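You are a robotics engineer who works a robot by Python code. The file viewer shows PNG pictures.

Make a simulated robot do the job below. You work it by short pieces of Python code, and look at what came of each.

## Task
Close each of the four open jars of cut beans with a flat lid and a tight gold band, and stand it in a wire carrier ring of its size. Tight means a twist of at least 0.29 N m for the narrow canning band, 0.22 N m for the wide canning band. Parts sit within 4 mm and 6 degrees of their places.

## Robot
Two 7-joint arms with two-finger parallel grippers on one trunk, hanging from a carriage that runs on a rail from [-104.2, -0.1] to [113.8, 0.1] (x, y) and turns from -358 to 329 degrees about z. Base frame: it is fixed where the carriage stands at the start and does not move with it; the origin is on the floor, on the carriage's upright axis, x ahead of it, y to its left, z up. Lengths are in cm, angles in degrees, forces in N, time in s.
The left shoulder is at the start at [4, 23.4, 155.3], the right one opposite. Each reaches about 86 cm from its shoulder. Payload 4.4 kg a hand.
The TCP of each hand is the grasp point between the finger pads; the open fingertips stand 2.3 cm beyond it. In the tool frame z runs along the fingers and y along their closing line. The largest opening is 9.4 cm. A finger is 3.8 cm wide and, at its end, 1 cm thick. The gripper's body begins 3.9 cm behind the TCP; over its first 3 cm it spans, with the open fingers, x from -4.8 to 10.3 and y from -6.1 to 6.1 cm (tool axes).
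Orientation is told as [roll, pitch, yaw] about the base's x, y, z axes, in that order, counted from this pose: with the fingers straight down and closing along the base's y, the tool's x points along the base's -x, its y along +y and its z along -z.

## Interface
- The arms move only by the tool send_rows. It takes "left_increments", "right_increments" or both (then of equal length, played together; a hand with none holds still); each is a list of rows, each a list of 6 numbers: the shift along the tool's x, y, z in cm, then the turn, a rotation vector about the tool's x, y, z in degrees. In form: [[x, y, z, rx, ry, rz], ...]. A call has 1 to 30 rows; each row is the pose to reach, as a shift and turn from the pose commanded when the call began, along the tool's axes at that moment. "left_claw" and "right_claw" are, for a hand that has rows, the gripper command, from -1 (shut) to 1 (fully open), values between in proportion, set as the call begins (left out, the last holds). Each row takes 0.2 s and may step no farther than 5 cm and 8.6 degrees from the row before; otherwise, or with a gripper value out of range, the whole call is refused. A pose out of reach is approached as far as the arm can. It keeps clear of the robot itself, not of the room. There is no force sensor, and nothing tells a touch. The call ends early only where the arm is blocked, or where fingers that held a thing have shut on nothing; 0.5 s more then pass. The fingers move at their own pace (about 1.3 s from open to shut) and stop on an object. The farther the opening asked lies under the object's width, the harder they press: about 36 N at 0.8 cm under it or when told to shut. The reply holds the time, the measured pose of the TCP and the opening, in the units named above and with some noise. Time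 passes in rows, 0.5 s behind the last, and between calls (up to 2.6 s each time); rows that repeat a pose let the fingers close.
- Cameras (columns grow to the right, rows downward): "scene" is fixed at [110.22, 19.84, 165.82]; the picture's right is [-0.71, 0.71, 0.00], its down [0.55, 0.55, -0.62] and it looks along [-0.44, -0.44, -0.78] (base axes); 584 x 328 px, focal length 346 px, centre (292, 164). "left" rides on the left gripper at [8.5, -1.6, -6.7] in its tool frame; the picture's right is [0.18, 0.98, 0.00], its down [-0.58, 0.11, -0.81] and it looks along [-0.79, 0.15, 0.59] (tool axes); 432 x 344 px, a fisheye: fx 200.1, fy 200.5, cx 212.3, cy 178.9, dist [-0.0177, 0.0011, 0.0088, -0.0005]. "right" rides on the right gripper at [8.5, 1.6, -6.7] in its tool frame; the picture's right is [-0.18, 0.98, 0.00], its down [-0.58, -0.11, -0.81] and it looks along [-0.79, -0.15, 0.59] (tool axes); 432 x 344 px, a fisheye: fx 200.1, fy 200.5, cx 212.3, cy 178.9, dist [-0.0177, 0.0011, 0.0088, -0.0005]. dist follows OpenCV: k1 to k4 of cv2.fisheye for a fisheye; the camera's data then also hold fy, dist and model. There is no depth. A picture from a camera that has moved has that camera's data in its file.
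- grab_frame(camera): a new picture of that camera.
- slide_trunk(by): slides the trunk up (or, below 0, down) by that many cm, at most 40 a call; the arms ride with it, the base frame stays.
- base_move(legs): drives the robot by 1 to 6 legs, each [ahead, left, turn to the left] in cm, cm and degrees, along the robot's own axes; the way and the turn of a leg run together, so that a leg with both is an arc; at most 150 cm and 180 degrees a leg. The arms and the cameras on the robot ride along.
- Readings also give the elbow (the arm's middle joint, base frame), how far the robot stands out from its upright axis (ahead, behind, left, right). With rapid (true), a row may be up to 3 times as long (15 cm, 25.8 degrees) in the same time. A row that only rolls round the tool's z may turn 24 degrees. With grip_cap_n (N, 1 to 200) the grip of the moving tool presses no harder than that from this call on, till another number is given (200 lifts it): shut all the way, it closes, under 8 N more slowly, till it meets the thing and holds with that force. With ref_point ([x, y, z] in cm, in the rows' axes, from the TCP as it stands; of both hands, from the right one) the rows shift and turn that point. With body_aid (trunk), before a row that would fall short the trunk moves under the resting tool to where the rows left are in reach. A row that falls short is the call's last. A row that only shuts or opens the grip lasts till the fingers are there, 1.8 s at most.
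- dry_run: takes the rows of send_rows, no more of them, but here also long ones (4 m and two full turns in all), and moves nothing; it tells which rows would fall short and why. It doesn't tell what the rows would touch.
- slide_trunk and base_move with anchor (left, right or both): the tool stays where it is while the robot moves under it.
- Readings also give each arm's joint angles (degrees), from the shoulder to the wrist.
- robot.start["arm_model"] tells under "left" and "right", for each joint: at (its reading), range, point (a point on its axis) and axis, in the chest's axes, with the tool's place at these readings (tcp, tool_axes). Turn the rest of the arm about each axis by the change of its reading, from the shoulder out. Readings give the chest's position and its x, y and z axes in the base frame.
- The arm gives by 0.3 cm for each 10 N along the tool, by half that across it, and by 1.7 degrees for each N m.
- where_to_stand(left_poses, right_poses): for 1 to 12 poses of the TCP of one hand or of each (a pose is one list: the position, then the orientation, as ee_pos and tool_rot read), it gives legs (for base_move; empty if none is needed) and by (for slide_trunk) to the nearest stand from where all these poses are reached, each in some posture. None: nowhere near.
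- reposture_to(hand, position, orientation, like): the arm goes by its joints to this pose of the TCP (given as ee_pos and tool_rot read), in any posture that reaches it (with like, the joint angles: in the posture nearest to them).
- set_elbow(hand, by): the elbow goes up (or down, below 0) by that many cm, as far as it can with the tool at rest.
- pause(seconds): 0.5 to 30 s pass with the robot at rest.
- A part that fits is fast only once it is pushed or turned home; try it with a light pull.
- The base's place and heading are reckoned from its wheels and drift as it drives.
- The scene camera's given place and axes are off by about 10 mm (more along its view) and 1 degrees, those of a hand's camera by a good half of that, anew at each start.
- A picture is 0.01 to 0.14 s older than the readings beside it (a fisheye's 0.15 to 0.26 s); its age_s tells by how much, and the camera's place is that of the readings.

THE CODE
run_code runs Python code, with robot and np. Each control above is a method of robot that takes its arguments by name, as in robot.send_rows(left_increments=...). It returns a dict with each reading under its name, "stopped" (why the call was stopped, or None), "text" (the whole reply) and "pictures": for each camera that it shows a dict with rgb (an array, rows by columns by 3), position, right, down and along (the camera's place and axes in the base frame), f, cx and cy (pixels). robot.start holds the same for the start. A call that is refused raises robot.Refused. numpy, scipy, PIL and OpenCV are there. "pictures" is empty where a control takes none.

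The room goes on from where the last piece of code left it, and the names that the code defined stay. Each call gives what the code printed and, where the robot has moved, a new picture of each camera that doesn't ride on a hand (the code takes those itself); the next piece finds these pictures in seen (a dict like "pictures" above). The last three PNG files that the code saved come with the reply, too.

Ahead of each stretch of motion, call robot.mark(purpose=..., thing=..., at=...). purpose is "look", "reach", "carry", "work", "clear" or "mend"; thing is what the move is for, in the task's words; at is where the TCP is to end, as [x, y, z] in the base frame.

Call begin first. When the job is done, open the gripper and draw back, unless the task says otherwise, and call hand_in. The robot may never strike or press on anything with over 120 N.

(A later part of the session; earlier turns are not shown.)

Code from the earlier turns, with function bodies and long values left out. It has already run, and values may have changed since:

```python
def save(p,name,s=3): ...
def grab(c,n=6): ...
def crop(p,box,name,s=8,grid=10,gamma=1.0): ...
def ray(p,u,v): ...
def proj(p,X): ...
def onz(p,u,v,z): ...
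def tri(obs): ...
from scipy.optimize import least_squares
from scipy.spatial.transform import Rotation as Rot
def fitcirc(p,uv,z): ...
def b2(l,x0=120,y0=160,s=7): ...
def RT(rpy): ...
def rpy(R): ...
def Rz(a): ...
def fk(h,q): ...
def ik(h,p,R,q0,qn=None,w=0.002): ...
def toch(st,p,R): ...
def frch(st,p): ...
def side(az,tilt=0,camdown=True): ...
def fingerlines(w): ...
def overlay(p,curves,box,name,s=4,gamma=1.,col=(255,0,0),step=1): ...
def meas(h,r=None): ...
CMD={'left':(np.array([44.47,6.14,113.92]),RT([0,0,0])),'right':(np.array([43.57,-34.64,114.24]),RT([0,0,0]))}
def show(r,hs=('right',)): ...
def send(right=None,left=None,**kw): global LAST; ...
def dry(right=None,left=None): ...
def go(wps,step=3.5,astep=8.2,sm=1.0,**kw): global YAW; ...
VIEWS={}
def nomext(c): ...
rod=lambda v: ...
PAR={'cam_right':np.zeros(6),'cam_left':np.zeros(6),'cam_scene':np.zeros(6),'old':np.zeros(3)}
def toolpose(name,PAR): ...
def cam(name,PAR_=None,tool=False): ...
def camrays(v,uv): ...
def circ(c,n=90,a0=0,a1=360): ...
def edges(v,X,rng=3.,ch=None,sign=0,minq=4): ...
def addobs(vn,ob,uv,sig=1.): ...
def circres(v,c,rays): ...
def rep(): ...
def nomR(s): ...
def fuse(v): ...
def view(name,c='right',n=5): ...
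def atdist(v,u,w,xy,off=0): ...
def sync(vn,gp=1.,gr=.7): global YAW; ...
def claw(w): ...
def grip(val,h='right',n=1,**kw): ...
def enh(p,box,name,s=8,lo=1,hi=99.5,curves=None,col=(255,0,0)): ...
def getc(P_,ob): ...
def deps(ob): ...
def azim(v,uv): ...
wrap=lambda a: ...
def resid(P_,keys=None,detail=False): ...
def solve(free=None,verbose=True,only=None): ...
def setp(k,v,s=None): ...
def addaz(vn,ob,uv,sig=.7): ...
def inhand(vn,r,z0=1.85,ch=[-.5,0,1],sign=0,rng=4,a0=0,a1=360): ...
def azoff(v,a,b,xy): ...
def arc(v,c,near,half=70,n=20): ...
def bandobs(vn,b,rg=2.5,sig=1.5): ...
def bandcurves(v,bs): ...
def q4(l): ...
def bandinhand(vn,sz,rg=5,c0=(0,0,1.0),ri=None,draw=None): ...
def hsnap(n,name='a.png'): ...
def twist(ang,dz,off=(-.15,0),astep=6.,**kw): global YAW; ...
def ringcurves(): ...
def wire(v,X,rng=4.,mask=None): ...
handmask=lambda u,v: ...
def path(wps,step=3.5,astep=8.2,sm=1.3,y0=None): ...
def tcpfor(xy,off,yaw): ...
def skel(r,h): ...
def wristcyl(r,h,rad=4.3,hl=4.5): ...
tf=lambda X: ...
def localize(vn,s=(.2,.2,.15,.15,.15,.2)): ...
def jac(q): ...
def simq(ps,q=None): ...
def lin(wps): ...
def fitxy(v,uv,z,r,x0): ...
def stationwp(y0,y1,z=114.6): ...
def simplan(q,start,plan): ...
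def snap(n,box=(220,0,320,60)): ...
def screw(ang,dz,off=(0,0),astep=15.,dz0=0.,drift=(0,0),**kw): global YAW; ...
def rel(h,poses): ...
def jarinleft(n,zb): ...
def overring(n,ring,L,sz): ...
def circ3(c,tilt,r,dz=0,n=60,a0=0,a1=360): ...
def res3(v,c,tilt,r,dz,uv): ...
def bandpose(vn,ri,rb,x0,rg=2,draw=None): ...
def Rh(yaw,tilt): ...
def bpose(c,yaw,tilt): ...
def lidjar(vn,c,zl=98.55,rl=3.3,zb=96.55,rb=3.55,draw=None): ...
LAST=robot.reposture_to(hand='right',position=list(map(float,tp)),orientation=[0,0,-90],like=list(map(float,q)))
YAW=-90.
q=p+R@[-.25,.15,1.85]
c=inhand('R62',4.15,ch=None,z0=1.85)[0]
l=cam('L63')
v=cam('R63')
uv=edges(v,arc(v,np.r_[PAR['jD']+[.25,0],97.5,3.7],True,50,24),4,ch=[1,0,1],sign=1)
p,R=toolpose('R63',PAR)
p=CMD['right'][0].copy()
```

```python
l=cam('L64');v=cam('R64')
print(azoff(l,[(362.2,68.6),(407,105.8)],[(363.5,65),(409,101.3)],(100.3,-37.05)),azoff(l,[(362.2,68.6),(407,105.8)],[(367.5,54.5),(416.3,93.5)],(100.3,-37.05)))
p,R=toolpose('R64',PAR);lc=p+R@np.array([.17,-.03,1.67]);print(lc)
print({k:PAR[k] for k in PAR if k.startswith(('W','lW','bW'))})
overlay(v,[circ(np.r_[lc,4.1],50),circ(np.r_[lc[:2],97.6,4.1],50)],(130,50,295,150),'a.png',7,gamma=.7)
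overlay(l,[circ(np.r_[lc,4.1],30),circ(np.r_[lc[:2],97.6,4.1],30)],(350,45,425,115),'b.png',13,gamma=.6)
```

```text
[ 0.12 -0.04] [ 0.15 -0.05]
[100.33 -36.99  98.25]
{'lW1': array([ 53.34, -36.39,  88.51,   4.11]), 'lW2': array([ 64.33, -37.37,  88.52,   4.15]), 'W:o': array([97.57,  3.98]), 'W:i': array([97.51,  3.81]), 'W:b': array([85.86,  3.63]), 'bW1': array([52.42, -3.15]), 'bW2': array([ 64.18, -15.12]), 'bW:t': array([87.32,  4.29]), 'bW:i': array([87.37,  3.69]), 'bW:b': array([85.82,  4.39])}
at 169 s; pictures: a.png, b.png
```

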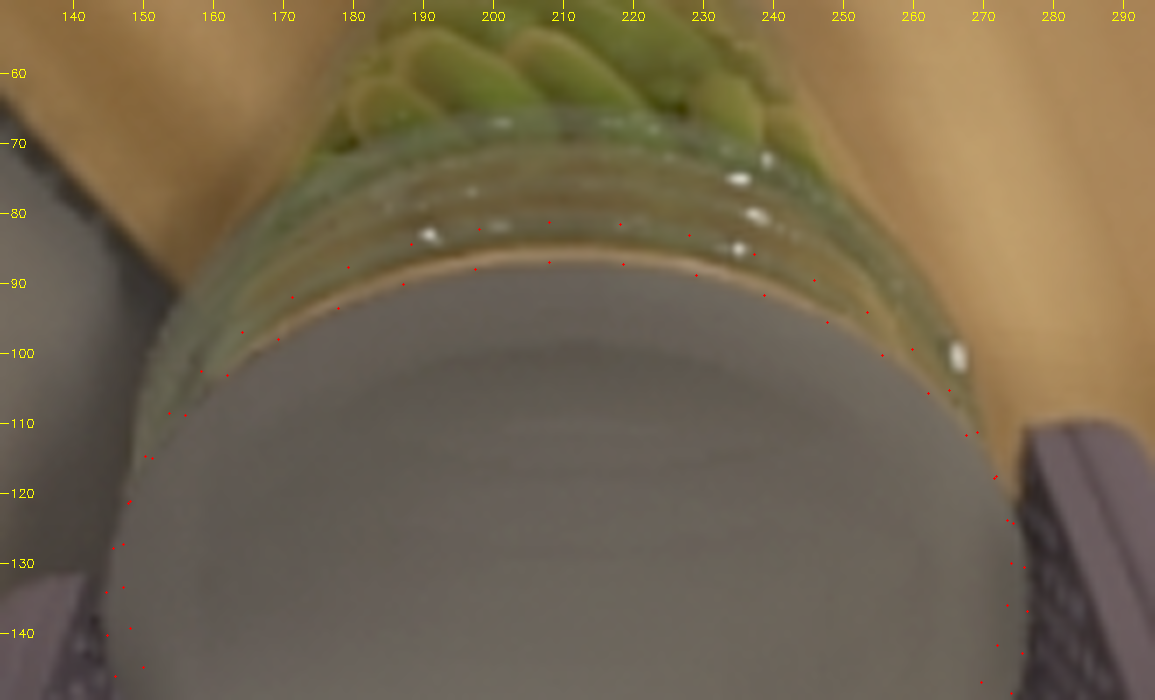

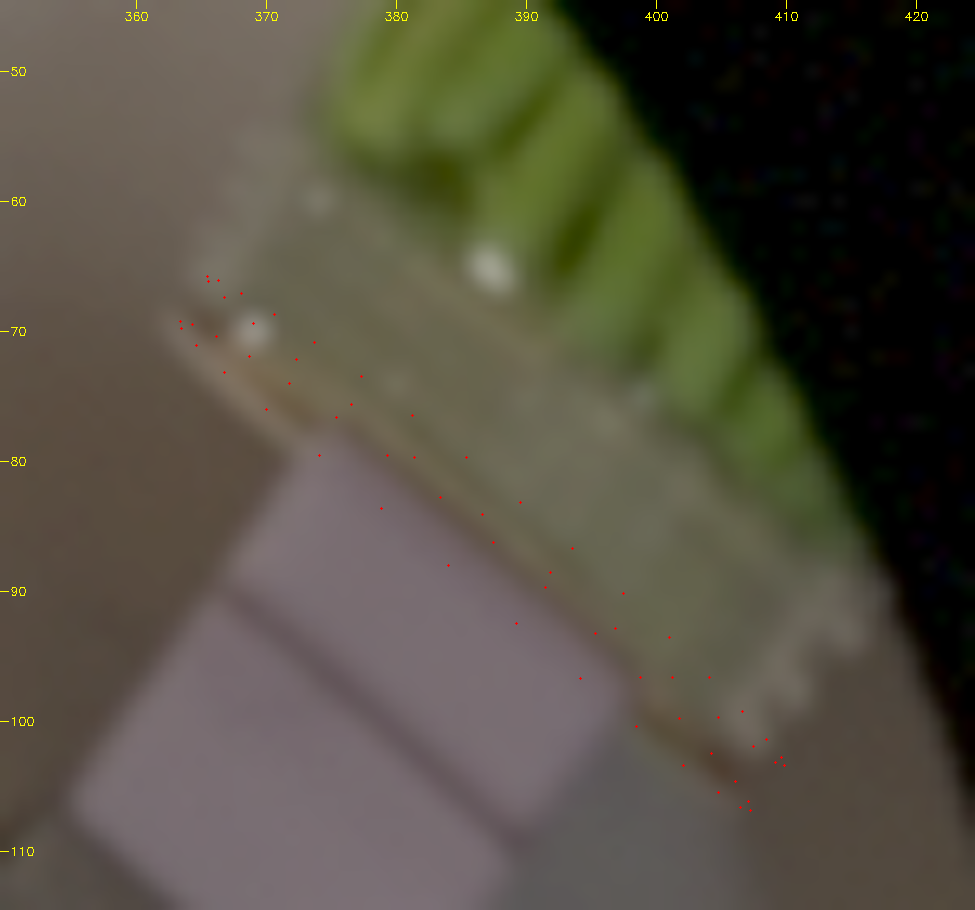

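```python
p=CMD['right'][0].copy()
go([(p[0]-.1,p[1]+.02,p[2]-.13,-20)],step=1,sm=0)
robot.mark(purpose='clear',thing='wide flat lid',at=[float(x) for x in CMD['right'][0]])
grip(1)
snap(65,(335,40,432,130))
```

```text
right t 169.6 pos [100.37 -37.2   99.73] rot [0.4, -0.1, -19.7] w 8.15 | err [-0.15 -0.11 -0.05] [ 0.34 -0.23  0.3 ] | q [26.3, -9.0, -66.3, 62.8, 21.0, -82.4, -8.7] elb [72.85, -21.06, 122.89] chestz 155.43
right t 170.4 pos [100.38 -37.2   99.73] rot [0.0, 0.0, -19.6] w 9.39 | err [-0.14 -0.11 -0.05] [0.  0.  0.4] | q [26.3, -9.1, -66.6, 62.8, 20.6, -82.5, -8.4] elb [72.96, -21.0, 123.18] chestz 155.43
fused err [-0.15 -0.02 -0.03] [-0.06  0.06  0.32]
at 170 s; pictures: scene, r.png, l.png
```

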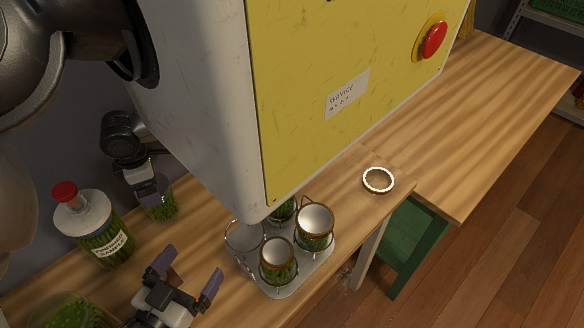

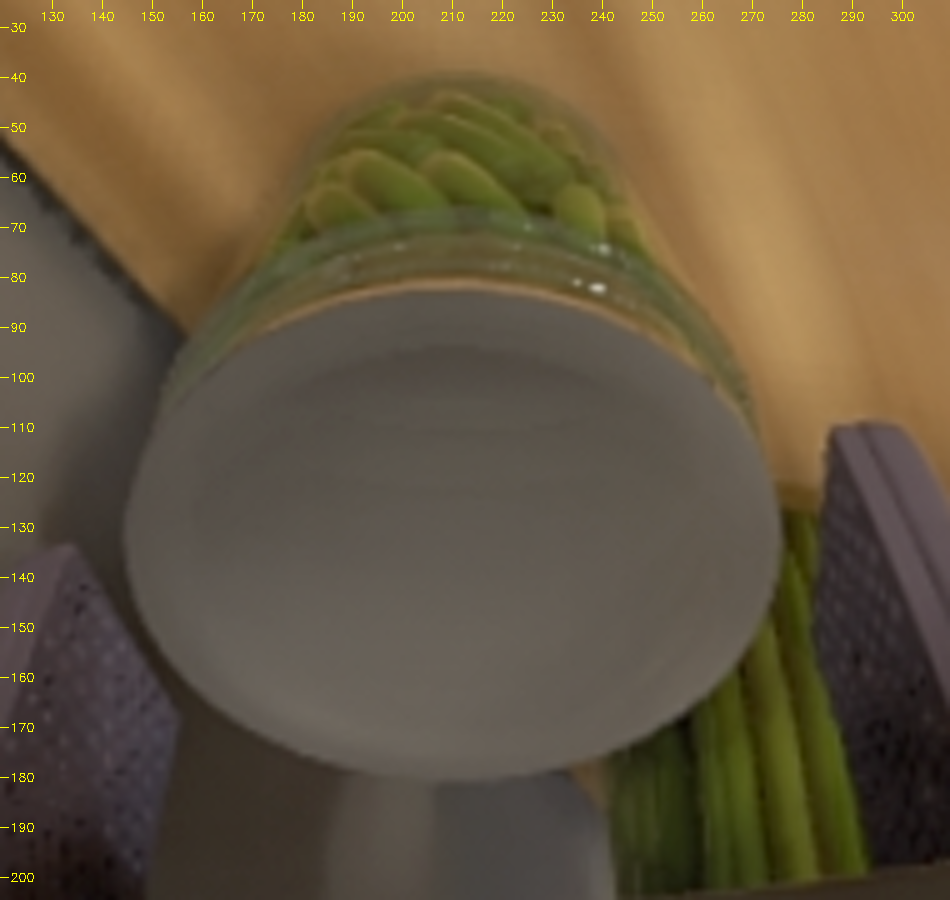

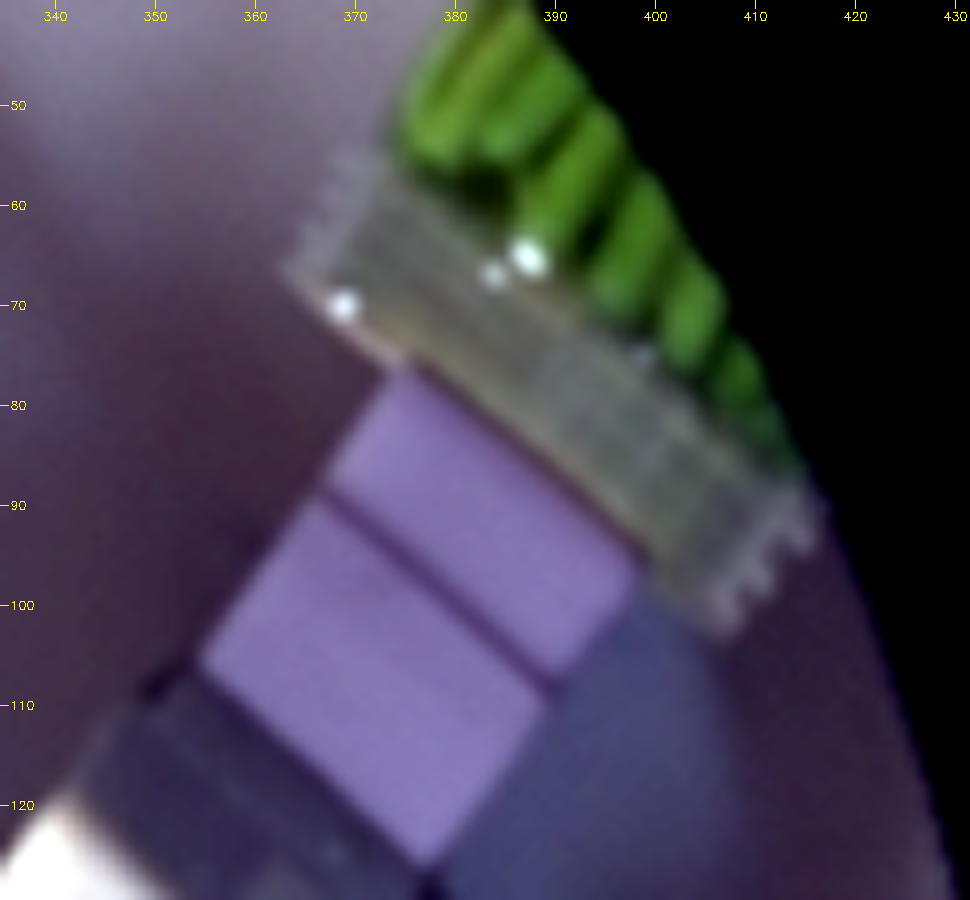

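```python
view('L65','left',10);view('R65','right',10)
l=cam('L65');v=cam('R65')
p,R=toolpose('R65',PAR)
c=np.array([100.25,-37.05,97.75,4.13])
for g in (4,2):
    uv=edges(v,circ(c,70),g,minq=1.5);ry=camrays(v,uv)
    r=least_squares(lambda q:circres(v,np.r_[q,4.13],ry),c[:3],loss='cauchy',f_scale=.4);c[:3]=r.x
print(c,np.median(np.abs(r.fun)),p)
overlay(v,[circ(c,70),arc(v,np.r_[c[:2],95.9,4.45],True,70,30),arc(v,np.r_[c[:2],85.86,3.63],True,70,20)],(130,25,295,190),'a.png',7,gamma=.7)
enh(l,(355,48,422,110),'b.png',15)
```

```text
[100.09 -37.06  97.81   4.13] 0.17008383626642598 [100.37 -37.11  99.75]
at 170 s; pictures: a.png, b.png
```

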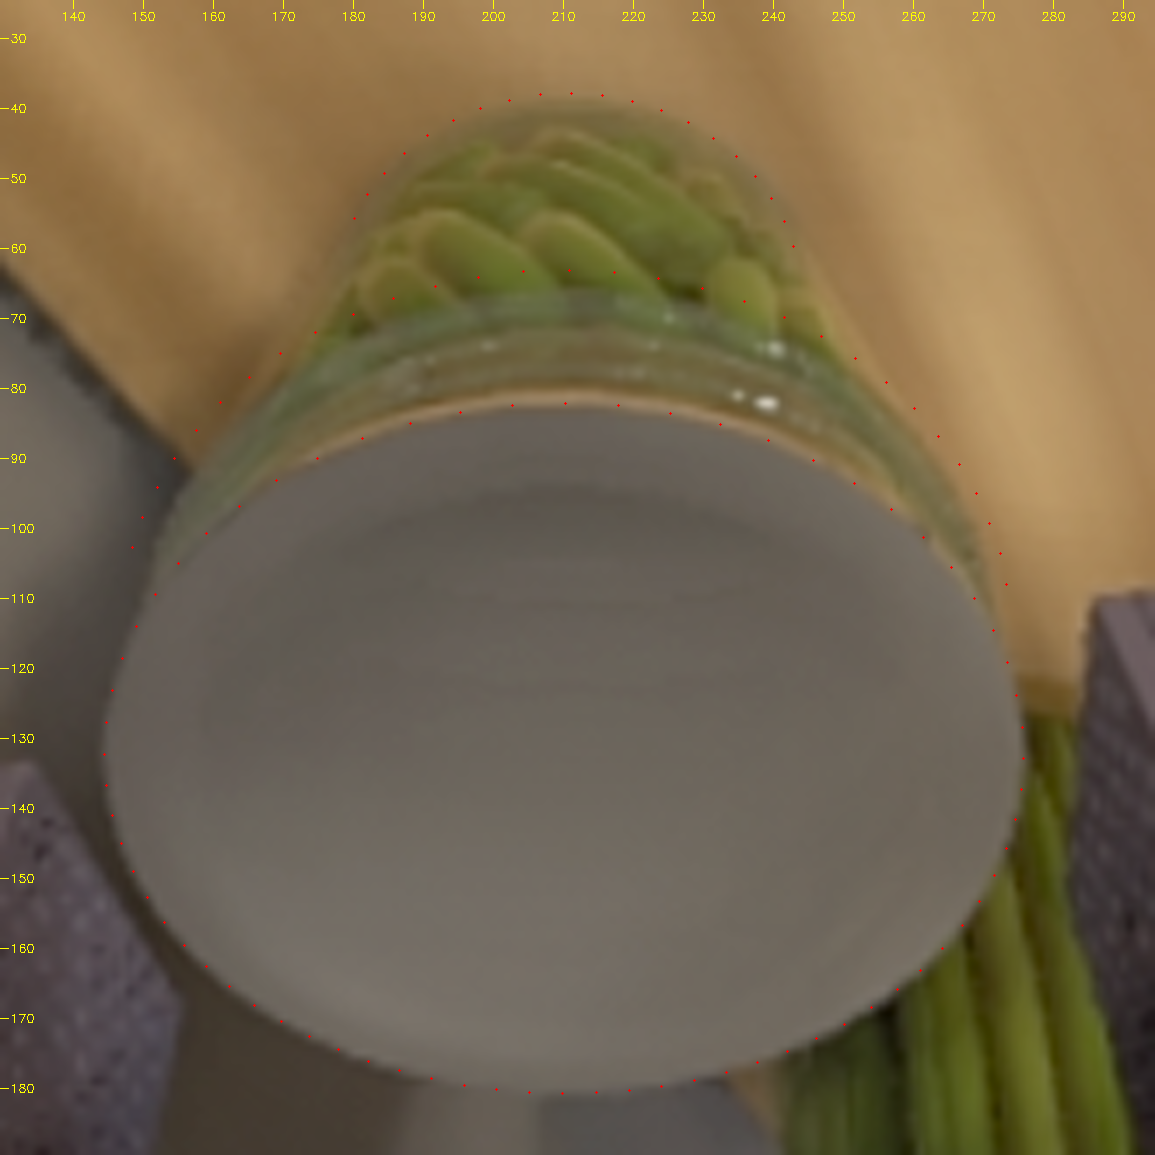

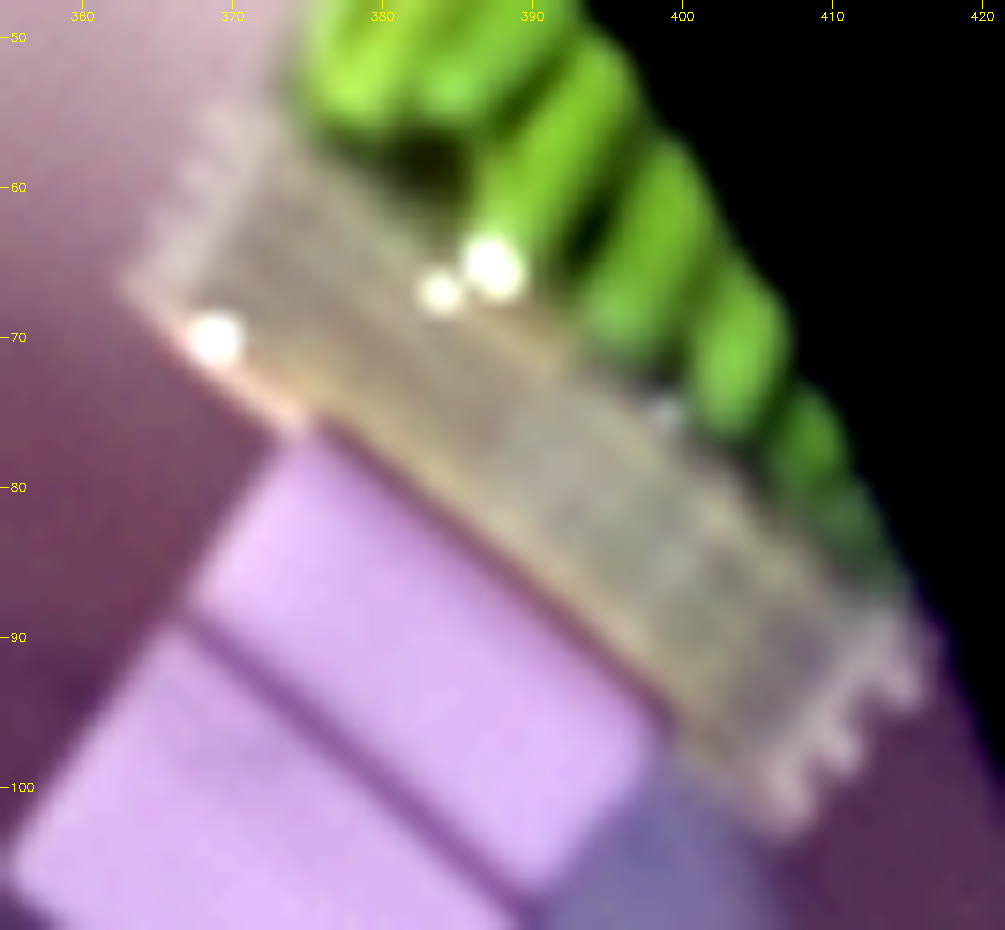

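```python
for b in ([(363.5,65),(409,101.3)],[(367.5,54.5),(416.3,93.5)],[(365,61.5),(411.8,97.8)]):
    print(azoff(l,[(362.3,66.5),(407.8,103.2)],b,(100.3,-37.05)))
d=np.linalg.norm(np.array([100.2,-37.05])-l['position'][:2])
for a in ([(362.3,66.5),(407.8,103.2)],[(363.5,65),(409,101.3)],[(367.5,54.5),(416.3,93.5)],[(365,61.5),(411.8,97.8)]):
    A=[azim(l,u) for u in a];print(np.degrees(A),abs(np.sin((A[0]-A[1])/2))*d)
uv=edges(v,arc(v,np.r_[c[:2],96.1,4.3],True,65,30),2.5,minq=1);ry=camrays(v,uv)
for rr in (4.25,4.3,4.35):
    r=least_squares(lambda q:circres(v,np.r_[q,rr],ry),np.r_[c[:2],96.1],loss='cauchy',f_scale=.4);print(rr,r.x,np.median(abs(r.fun)))
print(atdist(l,(367.5,54.5),(100.2,-37.05)) if 0 else '')
```

```text
[-0.01  0.  ]
[ 0.02 -0.01]
[ 0.01 -0.  ]
[-117.71 -103.1 ] 4.15467648365603
[-117.64 -103.15] 4.121520863192959
[-118.05 -102.84] 4.32702546871622
[-117.75 -103.1 ] 4.1640959609702985
4.25 [100.1  -37.    95.89] 0.25135821200503533
4.3 [100.19 -37.05  95.76] 0.25133750077431316
4.35 [100.28 -37.1   95.63] 0.25134213744566264

at 170 s; pictures: none, as the robot has not moved
```

```python
p=CMD['right'][0].copy()
w=[(p[0],p[1],103.2,-20),(96,-33.5,104.2,-18),(68,-14.5,103.8,0),(54.5,-4.7,96,9),(52.42,-3.15,92.6,10),(52.42,-3.15,90.8,10)]
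ps=path(w,4.2,8.2,1.0);print(len(ps),simq(ps));print(dry(right=ps))
```

```text
18 (array([ -8.,  60., -80., 101.,   1., -41., -16.]), array([ 33.7,  -1. , 133.7]), np.float64(-21.2))
every row is in reach
at 170 s; pictures: scene
```

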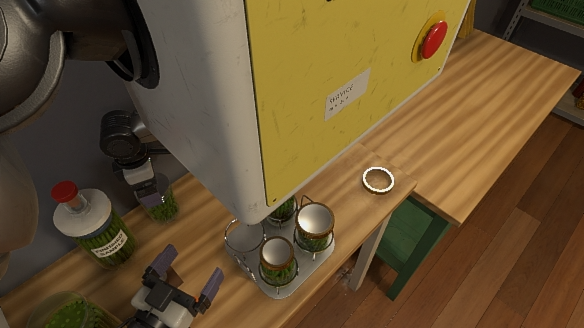

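```python
w=[(p[0],p[1],103.6,-20),(96,-33.5,104.4,-18),(68,-14.5,103.8,0),(54.5,-4.7,96,9),(52.42,-3.15,92.8,10),(52.42,-3.15,90.8,10)]
print(np.array([q[0] for q in path(w,3.9,8.2,1.0)])[[0,1,2,-4,-3,-2,-1]])
robot.mark(purpose='reach',thing='wide gold band',at=[52.42,-3.15,88.25])
go(w,step=3.9,sm=1.0)
view('R66');view('R66');view('S66','scene')
v=cam('R66');p,R=toolpose('R66',PAR);print(p)
xy=np.array(PAR['bW1'])
for g in (5,2):
    uv=edges(v,circ(np.r_[xy,87.37,3.69],60),g,minq=2);xy=fitxy(v,uv,87.37,3.69,xy)
print('inner',xy,len(uv))
ry=camrays(v,uv);r=least_squares(lambda q:circres(v,np.r_[q,3.69],ry),np.r_[xy,87.37],loss='cauchy',f_scale=.4);print('free z',r.x,np.median(abs(r.fun)))
uv=edges(v,arc(v,np.r_[xy,85.82,4.39],True,65,30),2.5,minq=2);xb=fitxy(v,uv,85.82,4.39,xy);print('bottom',xb)
overlay(v,[circ(np.r_[xy,87.37,3.69],60),arc(v,np.r_[xb,85.82,4.39],True,75,30)],(125,30,305,190),'a.png',6,gamma=.8)
```

```text
[[100.45 -37.03 101.72]
 [ 98.9  -35.8  103.81]
 [ 95.91 -33.5  104.3 ]
 [ 55.74  -5.6   96.65]
 [ 53.43  -3.9   94.22]
 [ 52.46  -3.18  91.44]
 [ 52.42  -3.15  90.8 ]]
right t 174.6 pos [52.26 -3.26 90.63] rot [-0.2, -0.1, 10.1] w 9.39 | err [-0.16 -0.11 -0.17] [-0.18 -0.13  0.1 ] | q [-8.0, 59.5, -79.8, 100.3, 1.0, -40.4, -16.5] elb [33.4, -0.97, 133.76] chestz 155.35
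[52.29 -3.15 90.63]
inner [52.3 -3.2] 55
free z [52.32 -3.2  87.33] 0.23015788433837628
bottom [52.32 -3.19]
at 175 s; pictures: scene, a.png
```

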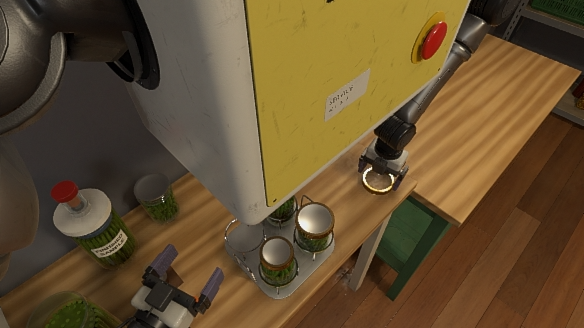

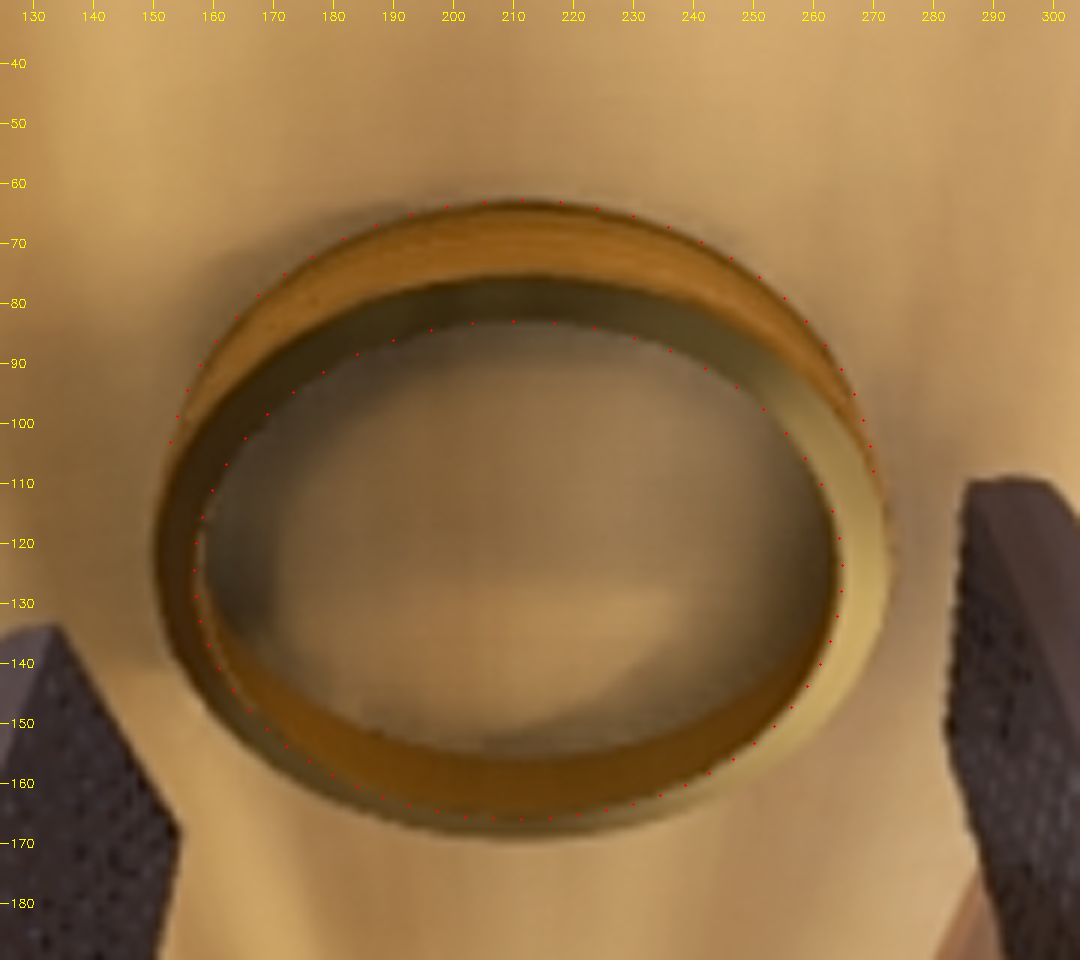

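```python
sync('R66',1,.5)
go([(52.31,-3.2,88.23,10)],step=1.3,sm=.8)
grip(-1,grip_cap_n=24)
view('R67');view('R67')
print(bandinhand('R67','bW',3,c0=(0,0,.85)));print(bandpose('R67',3.69,4.39,[0,0,.85,0],draw='a.png'))
p,R=VIEWS['R67']['tool'];print('fused err',p-CMD['right'][0],Rot.from_matrix(R@CMD['right'][1].T).as_rotvec(degrees=True))
```

```text
sync R66 [-0.13  0.   -0.17] [-0.2  -0.17  0.09]
right t 175.8 pos [52.44 -3.32 88.26] rot [-0.2, 0.0, 10.1] w 9.38 | err [ 0.13 -0.12  0.03] [-0.2  -0.03  0.1 ] | q [-7.4, 56.3, -79.9, 94.8, 1.4, -38.1, -17.2] elb [34.48, -1.17, 131.86] chestz 155.36
right t 176.8 pos [52.43 -3.3  88.25] rot [-0.1, 0.0, 10.1] w 8.8 | err [ 0.12 -0.1   0.02] [-0.1  -0.02  0.1 ] | q [-7.4, 56.3, -79.9, 94.8, 1.5, -38.2, -17.3] elb [34.48, -1.17, 131.86] chestz 155.35
(array([ 0.06, -0.03,  0.69,  3.69]), np.float64(0.1830276733057945))
(array([ 0.06, -0.03,  0.69, -0.04]), np.float64(0.15093382468021893))
fused err [ 0.12 -0.08  0.08] [-0.11 -0.06  0.08]
at 177 s; pictures: scene, a.png
```

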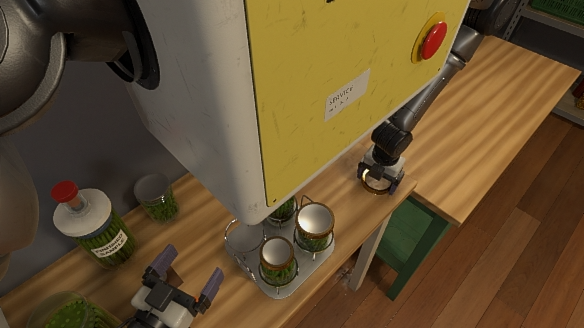

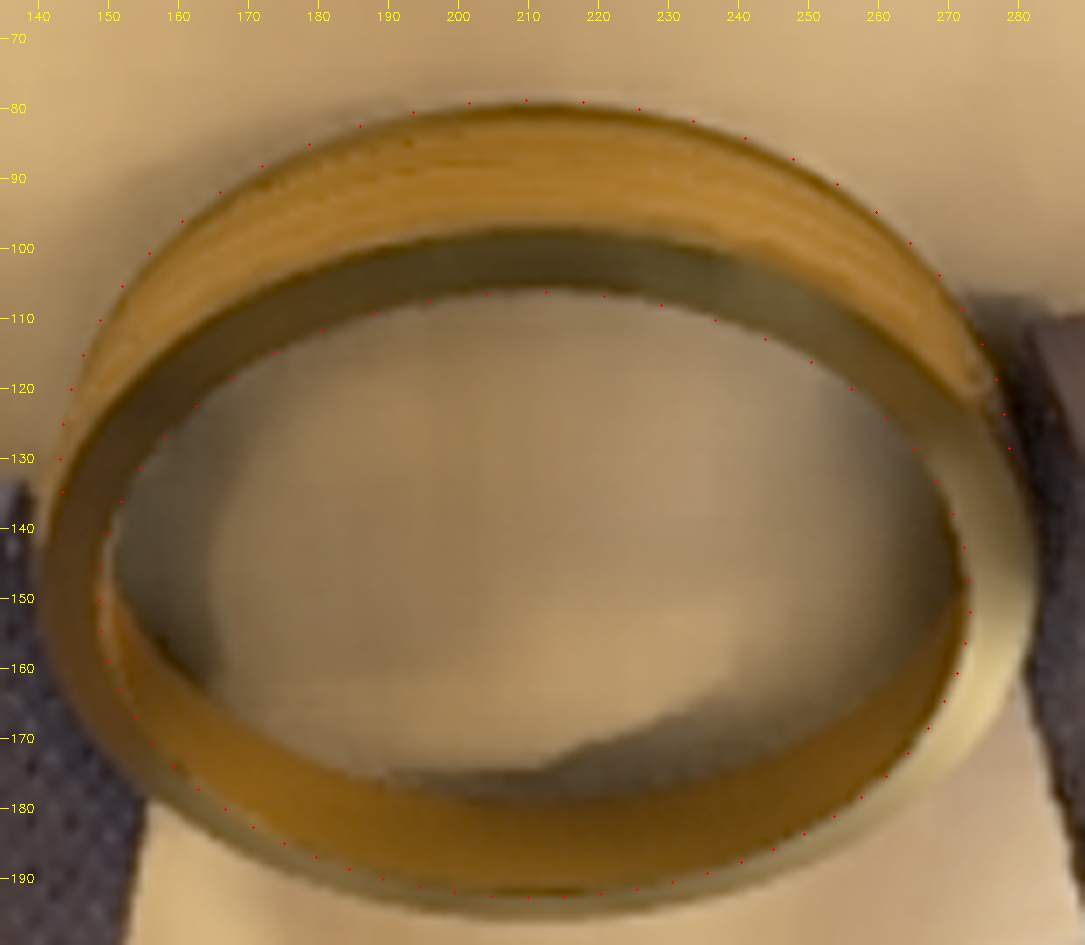

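```python
p=CMD['right'][0].copy();OFF=(.06,-.03)
t=tcpfor((100.2,-37.03),OFF,23);print(t)
w=[(p[0],p[1],91.5,10),(54.5,-4.7,97,11),(67,-14,104,15),(96,-33.8,104.2,22),(t[0],t[1],103.3,23),(t[0],t[1],101.0,23)]
ps=path(w,3.8,8.2,1.0);print(len(ps),simq(ps))
robot.mark(purpose='carry',thing='wide gold band',at=[float(t[0]),float(t[1]),99.35])
go(w,step=3.8,sm=1.0)
view('R68');snap(68,(335,40,432,130))
print(bandpose('R68',3.69,4.39,[0.06,0,.7,0]))
```

```text
[100.24 -36.98]
20 (array([ 31.,  -6., -75.,  67.,  29., -83., -45.]), array([ 71.2, -23.7, 124.1]), np.float64(-23.8))
right t 181.3 pos [100.19 -37.07 100.77] rot [0.0, 0.0, 23.0] w 8.8 | err [-0.05 -0.09 -0.23] [0. 0. 0.] | q [31.9, -6.3, -75.6, 65.9, 29.6, -81.8, -44.7] elb [71.1, -23.83, 124.45] chestz 155.38
fused err [-0.02 -0.   -0.23] [0.02 0.01 0.03]
(array([ 0.04, -0.02,  0.72, -0.17]), np.float64(0.12094728733872454))
at 181 s; pictures: scene, r.png, l.png
```

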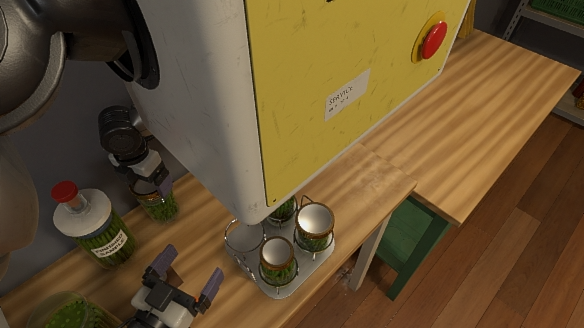

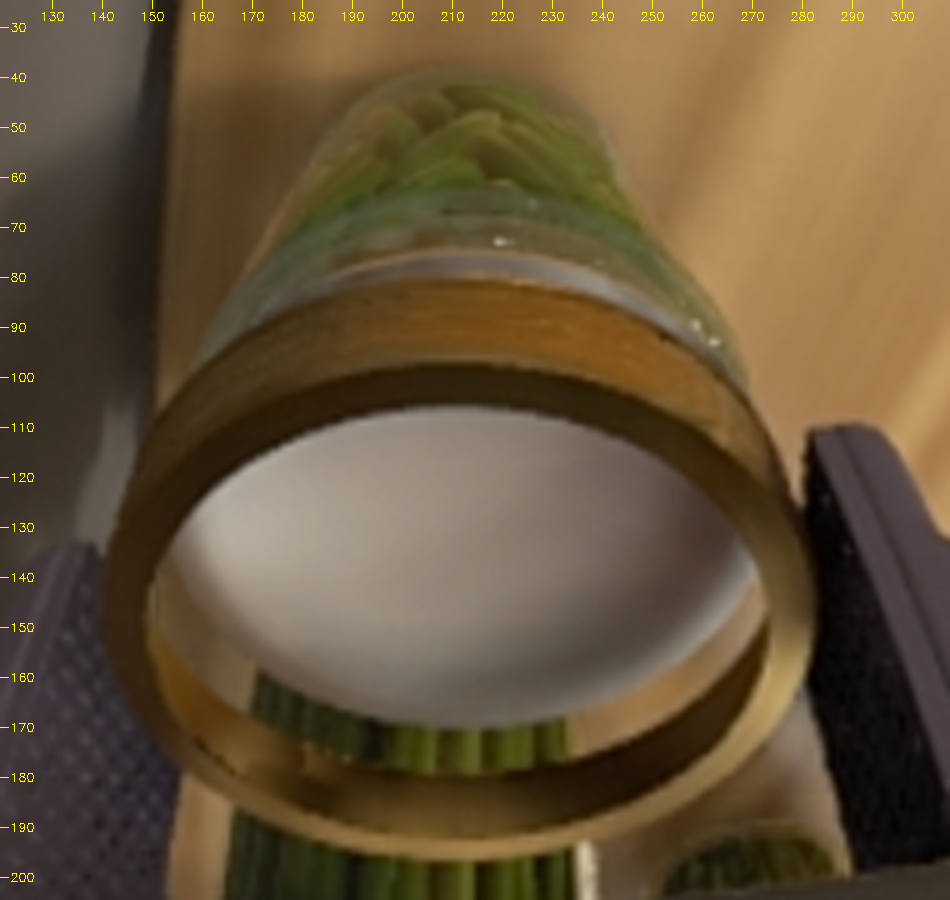

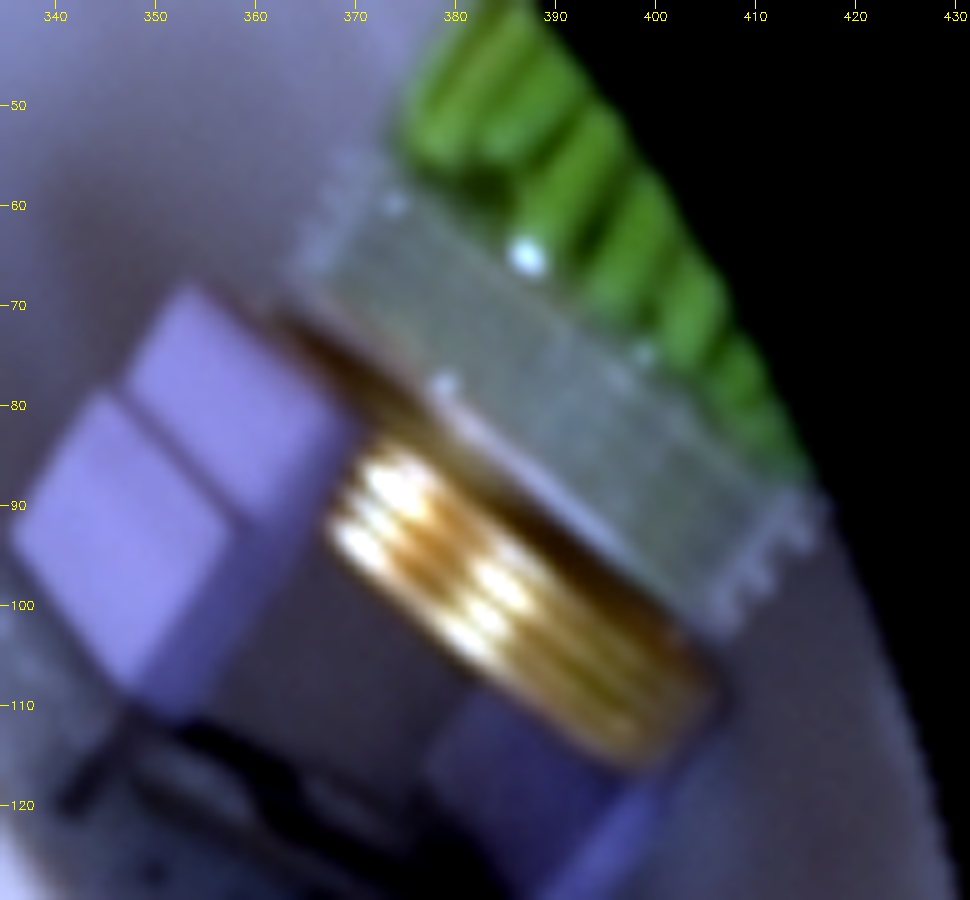

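```python
view('R68','right',10);view('L68','left',10)
vt=cam('R68',tool=True);p,R=toolpose('R68',PAR)
c0=R.T@(np.array([100.15,-37.05,97.8])-p);print(c0)
def lidfit(vt,c0,draw='a.png',rl=4.13):
    c=np.r_[c0,rl]
    for g in (3,1.5):
        u1=edges(vt,circ(c,24,-25,45),g,ch=(-1,0,1),sign=-1,minq=1.5)
        u2=edges(vt,circ(c,50,115,262),g,minq=2)
        uv=np.r_[u1,u2];ry=camrays(vt,uv)
        r=least_squares(lambda q:circres(vt,np.r_[q,rl],ry),c[:3],loss='cauchy',f_scale=.4);c[:3]=r.x
    return c,np.median(abs(r.fun)),len(u1),len(u2)
c,e,n1,n2=lidfit(vt,c0);print(c,e,n1,n2)
b,e=bandpose('R68',3.69,4.39,[0.06,0,.7,0]);print(b,e)
overlay(vt,[circ(c,24,-25,45),circ(c,50,115,262),circ3(b[:3],(0,b[3]),3.69),circ3(b[:3],(0,b[3]),4.39,1.55,30,-70,90)],(135,55,290,200),'a.png',7,gamma=.8)
enh(cam('L68'),(345,50,425,125),'b.png',13)
print('lid-band in base',R@np.r_[c[:2]-b[:2],0])
```

```text
[ 0.09 -0.04  2.97]
[0.08 0.12 3.11 4.13] 0.13569502526689142 20 48
[ 0.05 -0.02  0.72 -0.18] 0.11970710076589344
lid-band in base [-0.09  0.12  0.  ]
at 181 s; pictures: a.png, b.png
```

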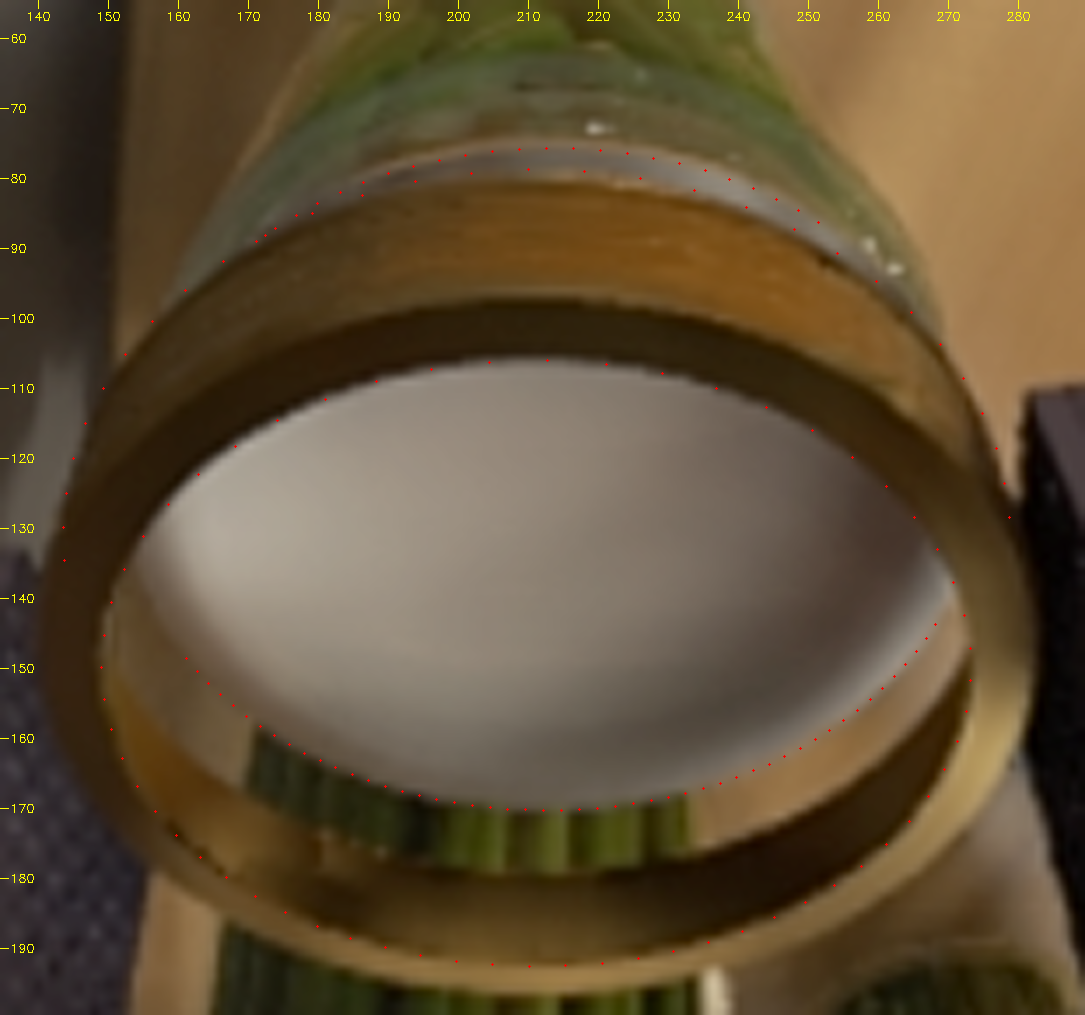

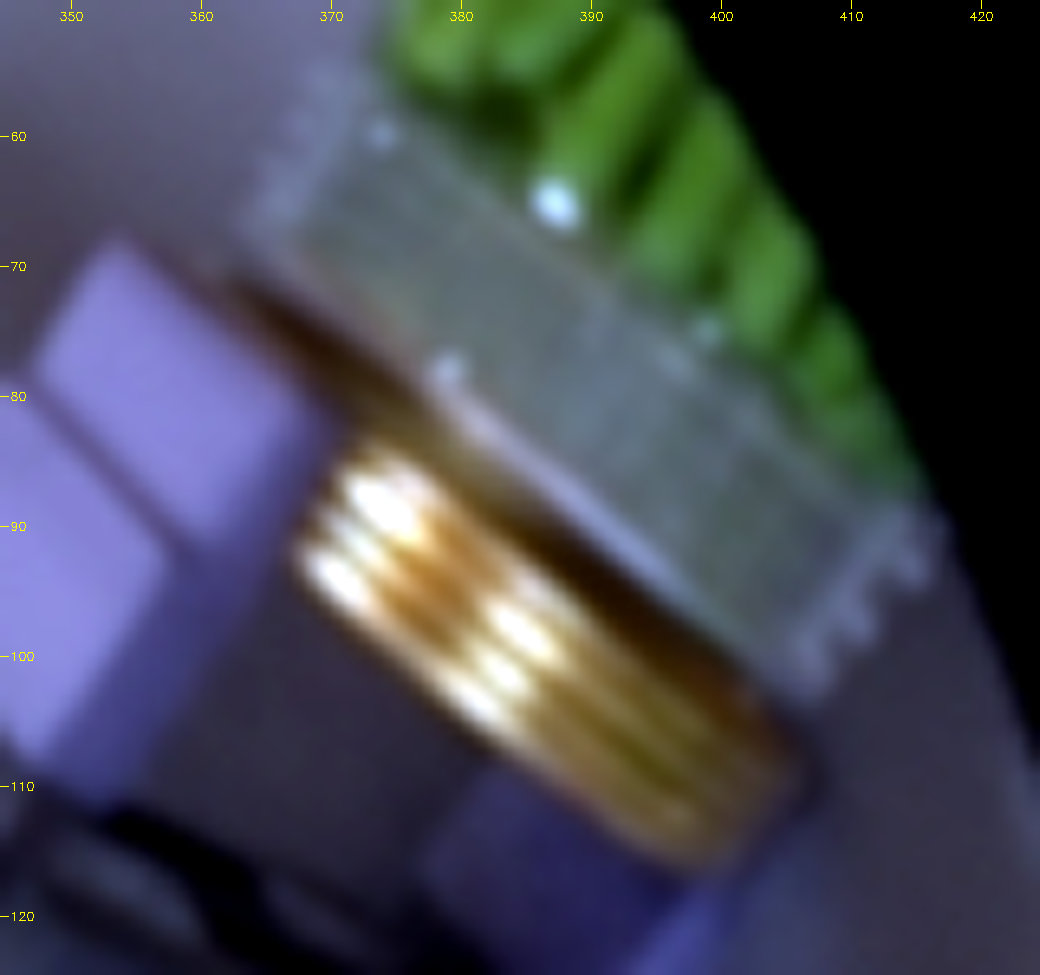

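```python
l=cam('L68')
for u in [(407.8,103.2),(406.8,108.3),(399.5,117),(362.3,66.5)]: print(u,atdist(l,*u,(100.2,-37.05)))
sync('R68',1,.5);p=CMD['right'][0].copy()
go([(p[0]-.09,p[1]+.12,p[2]-.6,YAW)],step=.6,sm=0)
view('R69');view('R69','right',10);view('L69','left',10)
vt=cam('R69',tool=True);p,R=toolpose('R69',PAR)
b,e=bandpose('R69',3.69,4.39,[0.06,0,.7,0]);print(b,e,p,p-CMD['right'][0])
zl=3.11-(toolpose('R68',PAR)[0][2]-p[2])
uv=edges(vt,circ(np.r_[b[:2],zl,4.13],50,118,258),3,minq=2);xy=fitxy(vt,uv,zl,4.13,b[:2]);print('lid',xy,zl,'lid-band base',R@np.r_[xy-b[:2],0])
overlay(vt,[circ(np.r_[xy,zl,4.13],50,115,262),circ3(b[:3],(0,b[3]),3.69)],(135,55,290,200),'a.png',7,gamma=.8)
enh(cam('L69'),(345,50,425,125),'b.png',13)
```

```text
(407.8, 103.2) [104.   -38.18  97.83]
(406.8, 108.3) [104.31 -38.25  98.5 ]
(399.5, 117) [104.25 -38.23 100.28]
(362.3, 66.5) [ 96.21 -35.29  98.02]
sync R68 [-0.02 -0.   -0.23] [0.02 0.01 0.03]
right t 182.1 pos [100.21 -36.97 100.3 ] rot [0.1, 0.1, 23.1] w 8.8 | err [ 0.08 -0.11  0.13] [0.05 0.13 0.09] | q [31.6, -6.4, -75.8, 65.0, 29.4, -81.0, -44.8] elb [70.85, -23.74, 124.48] chestz 155.38
[ 0.03 -0.01  0.73 -0.23] 0.1379209228450713 [100.27 -36.86 100.34] [ 0.14 -0.    0.16]
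lid [-0.18 -0.1 ] 2.673450933794513 lid-band base [ 0.23  0.   -0.  ]
at 182 s; pictures: scene, a.png, b.png
```

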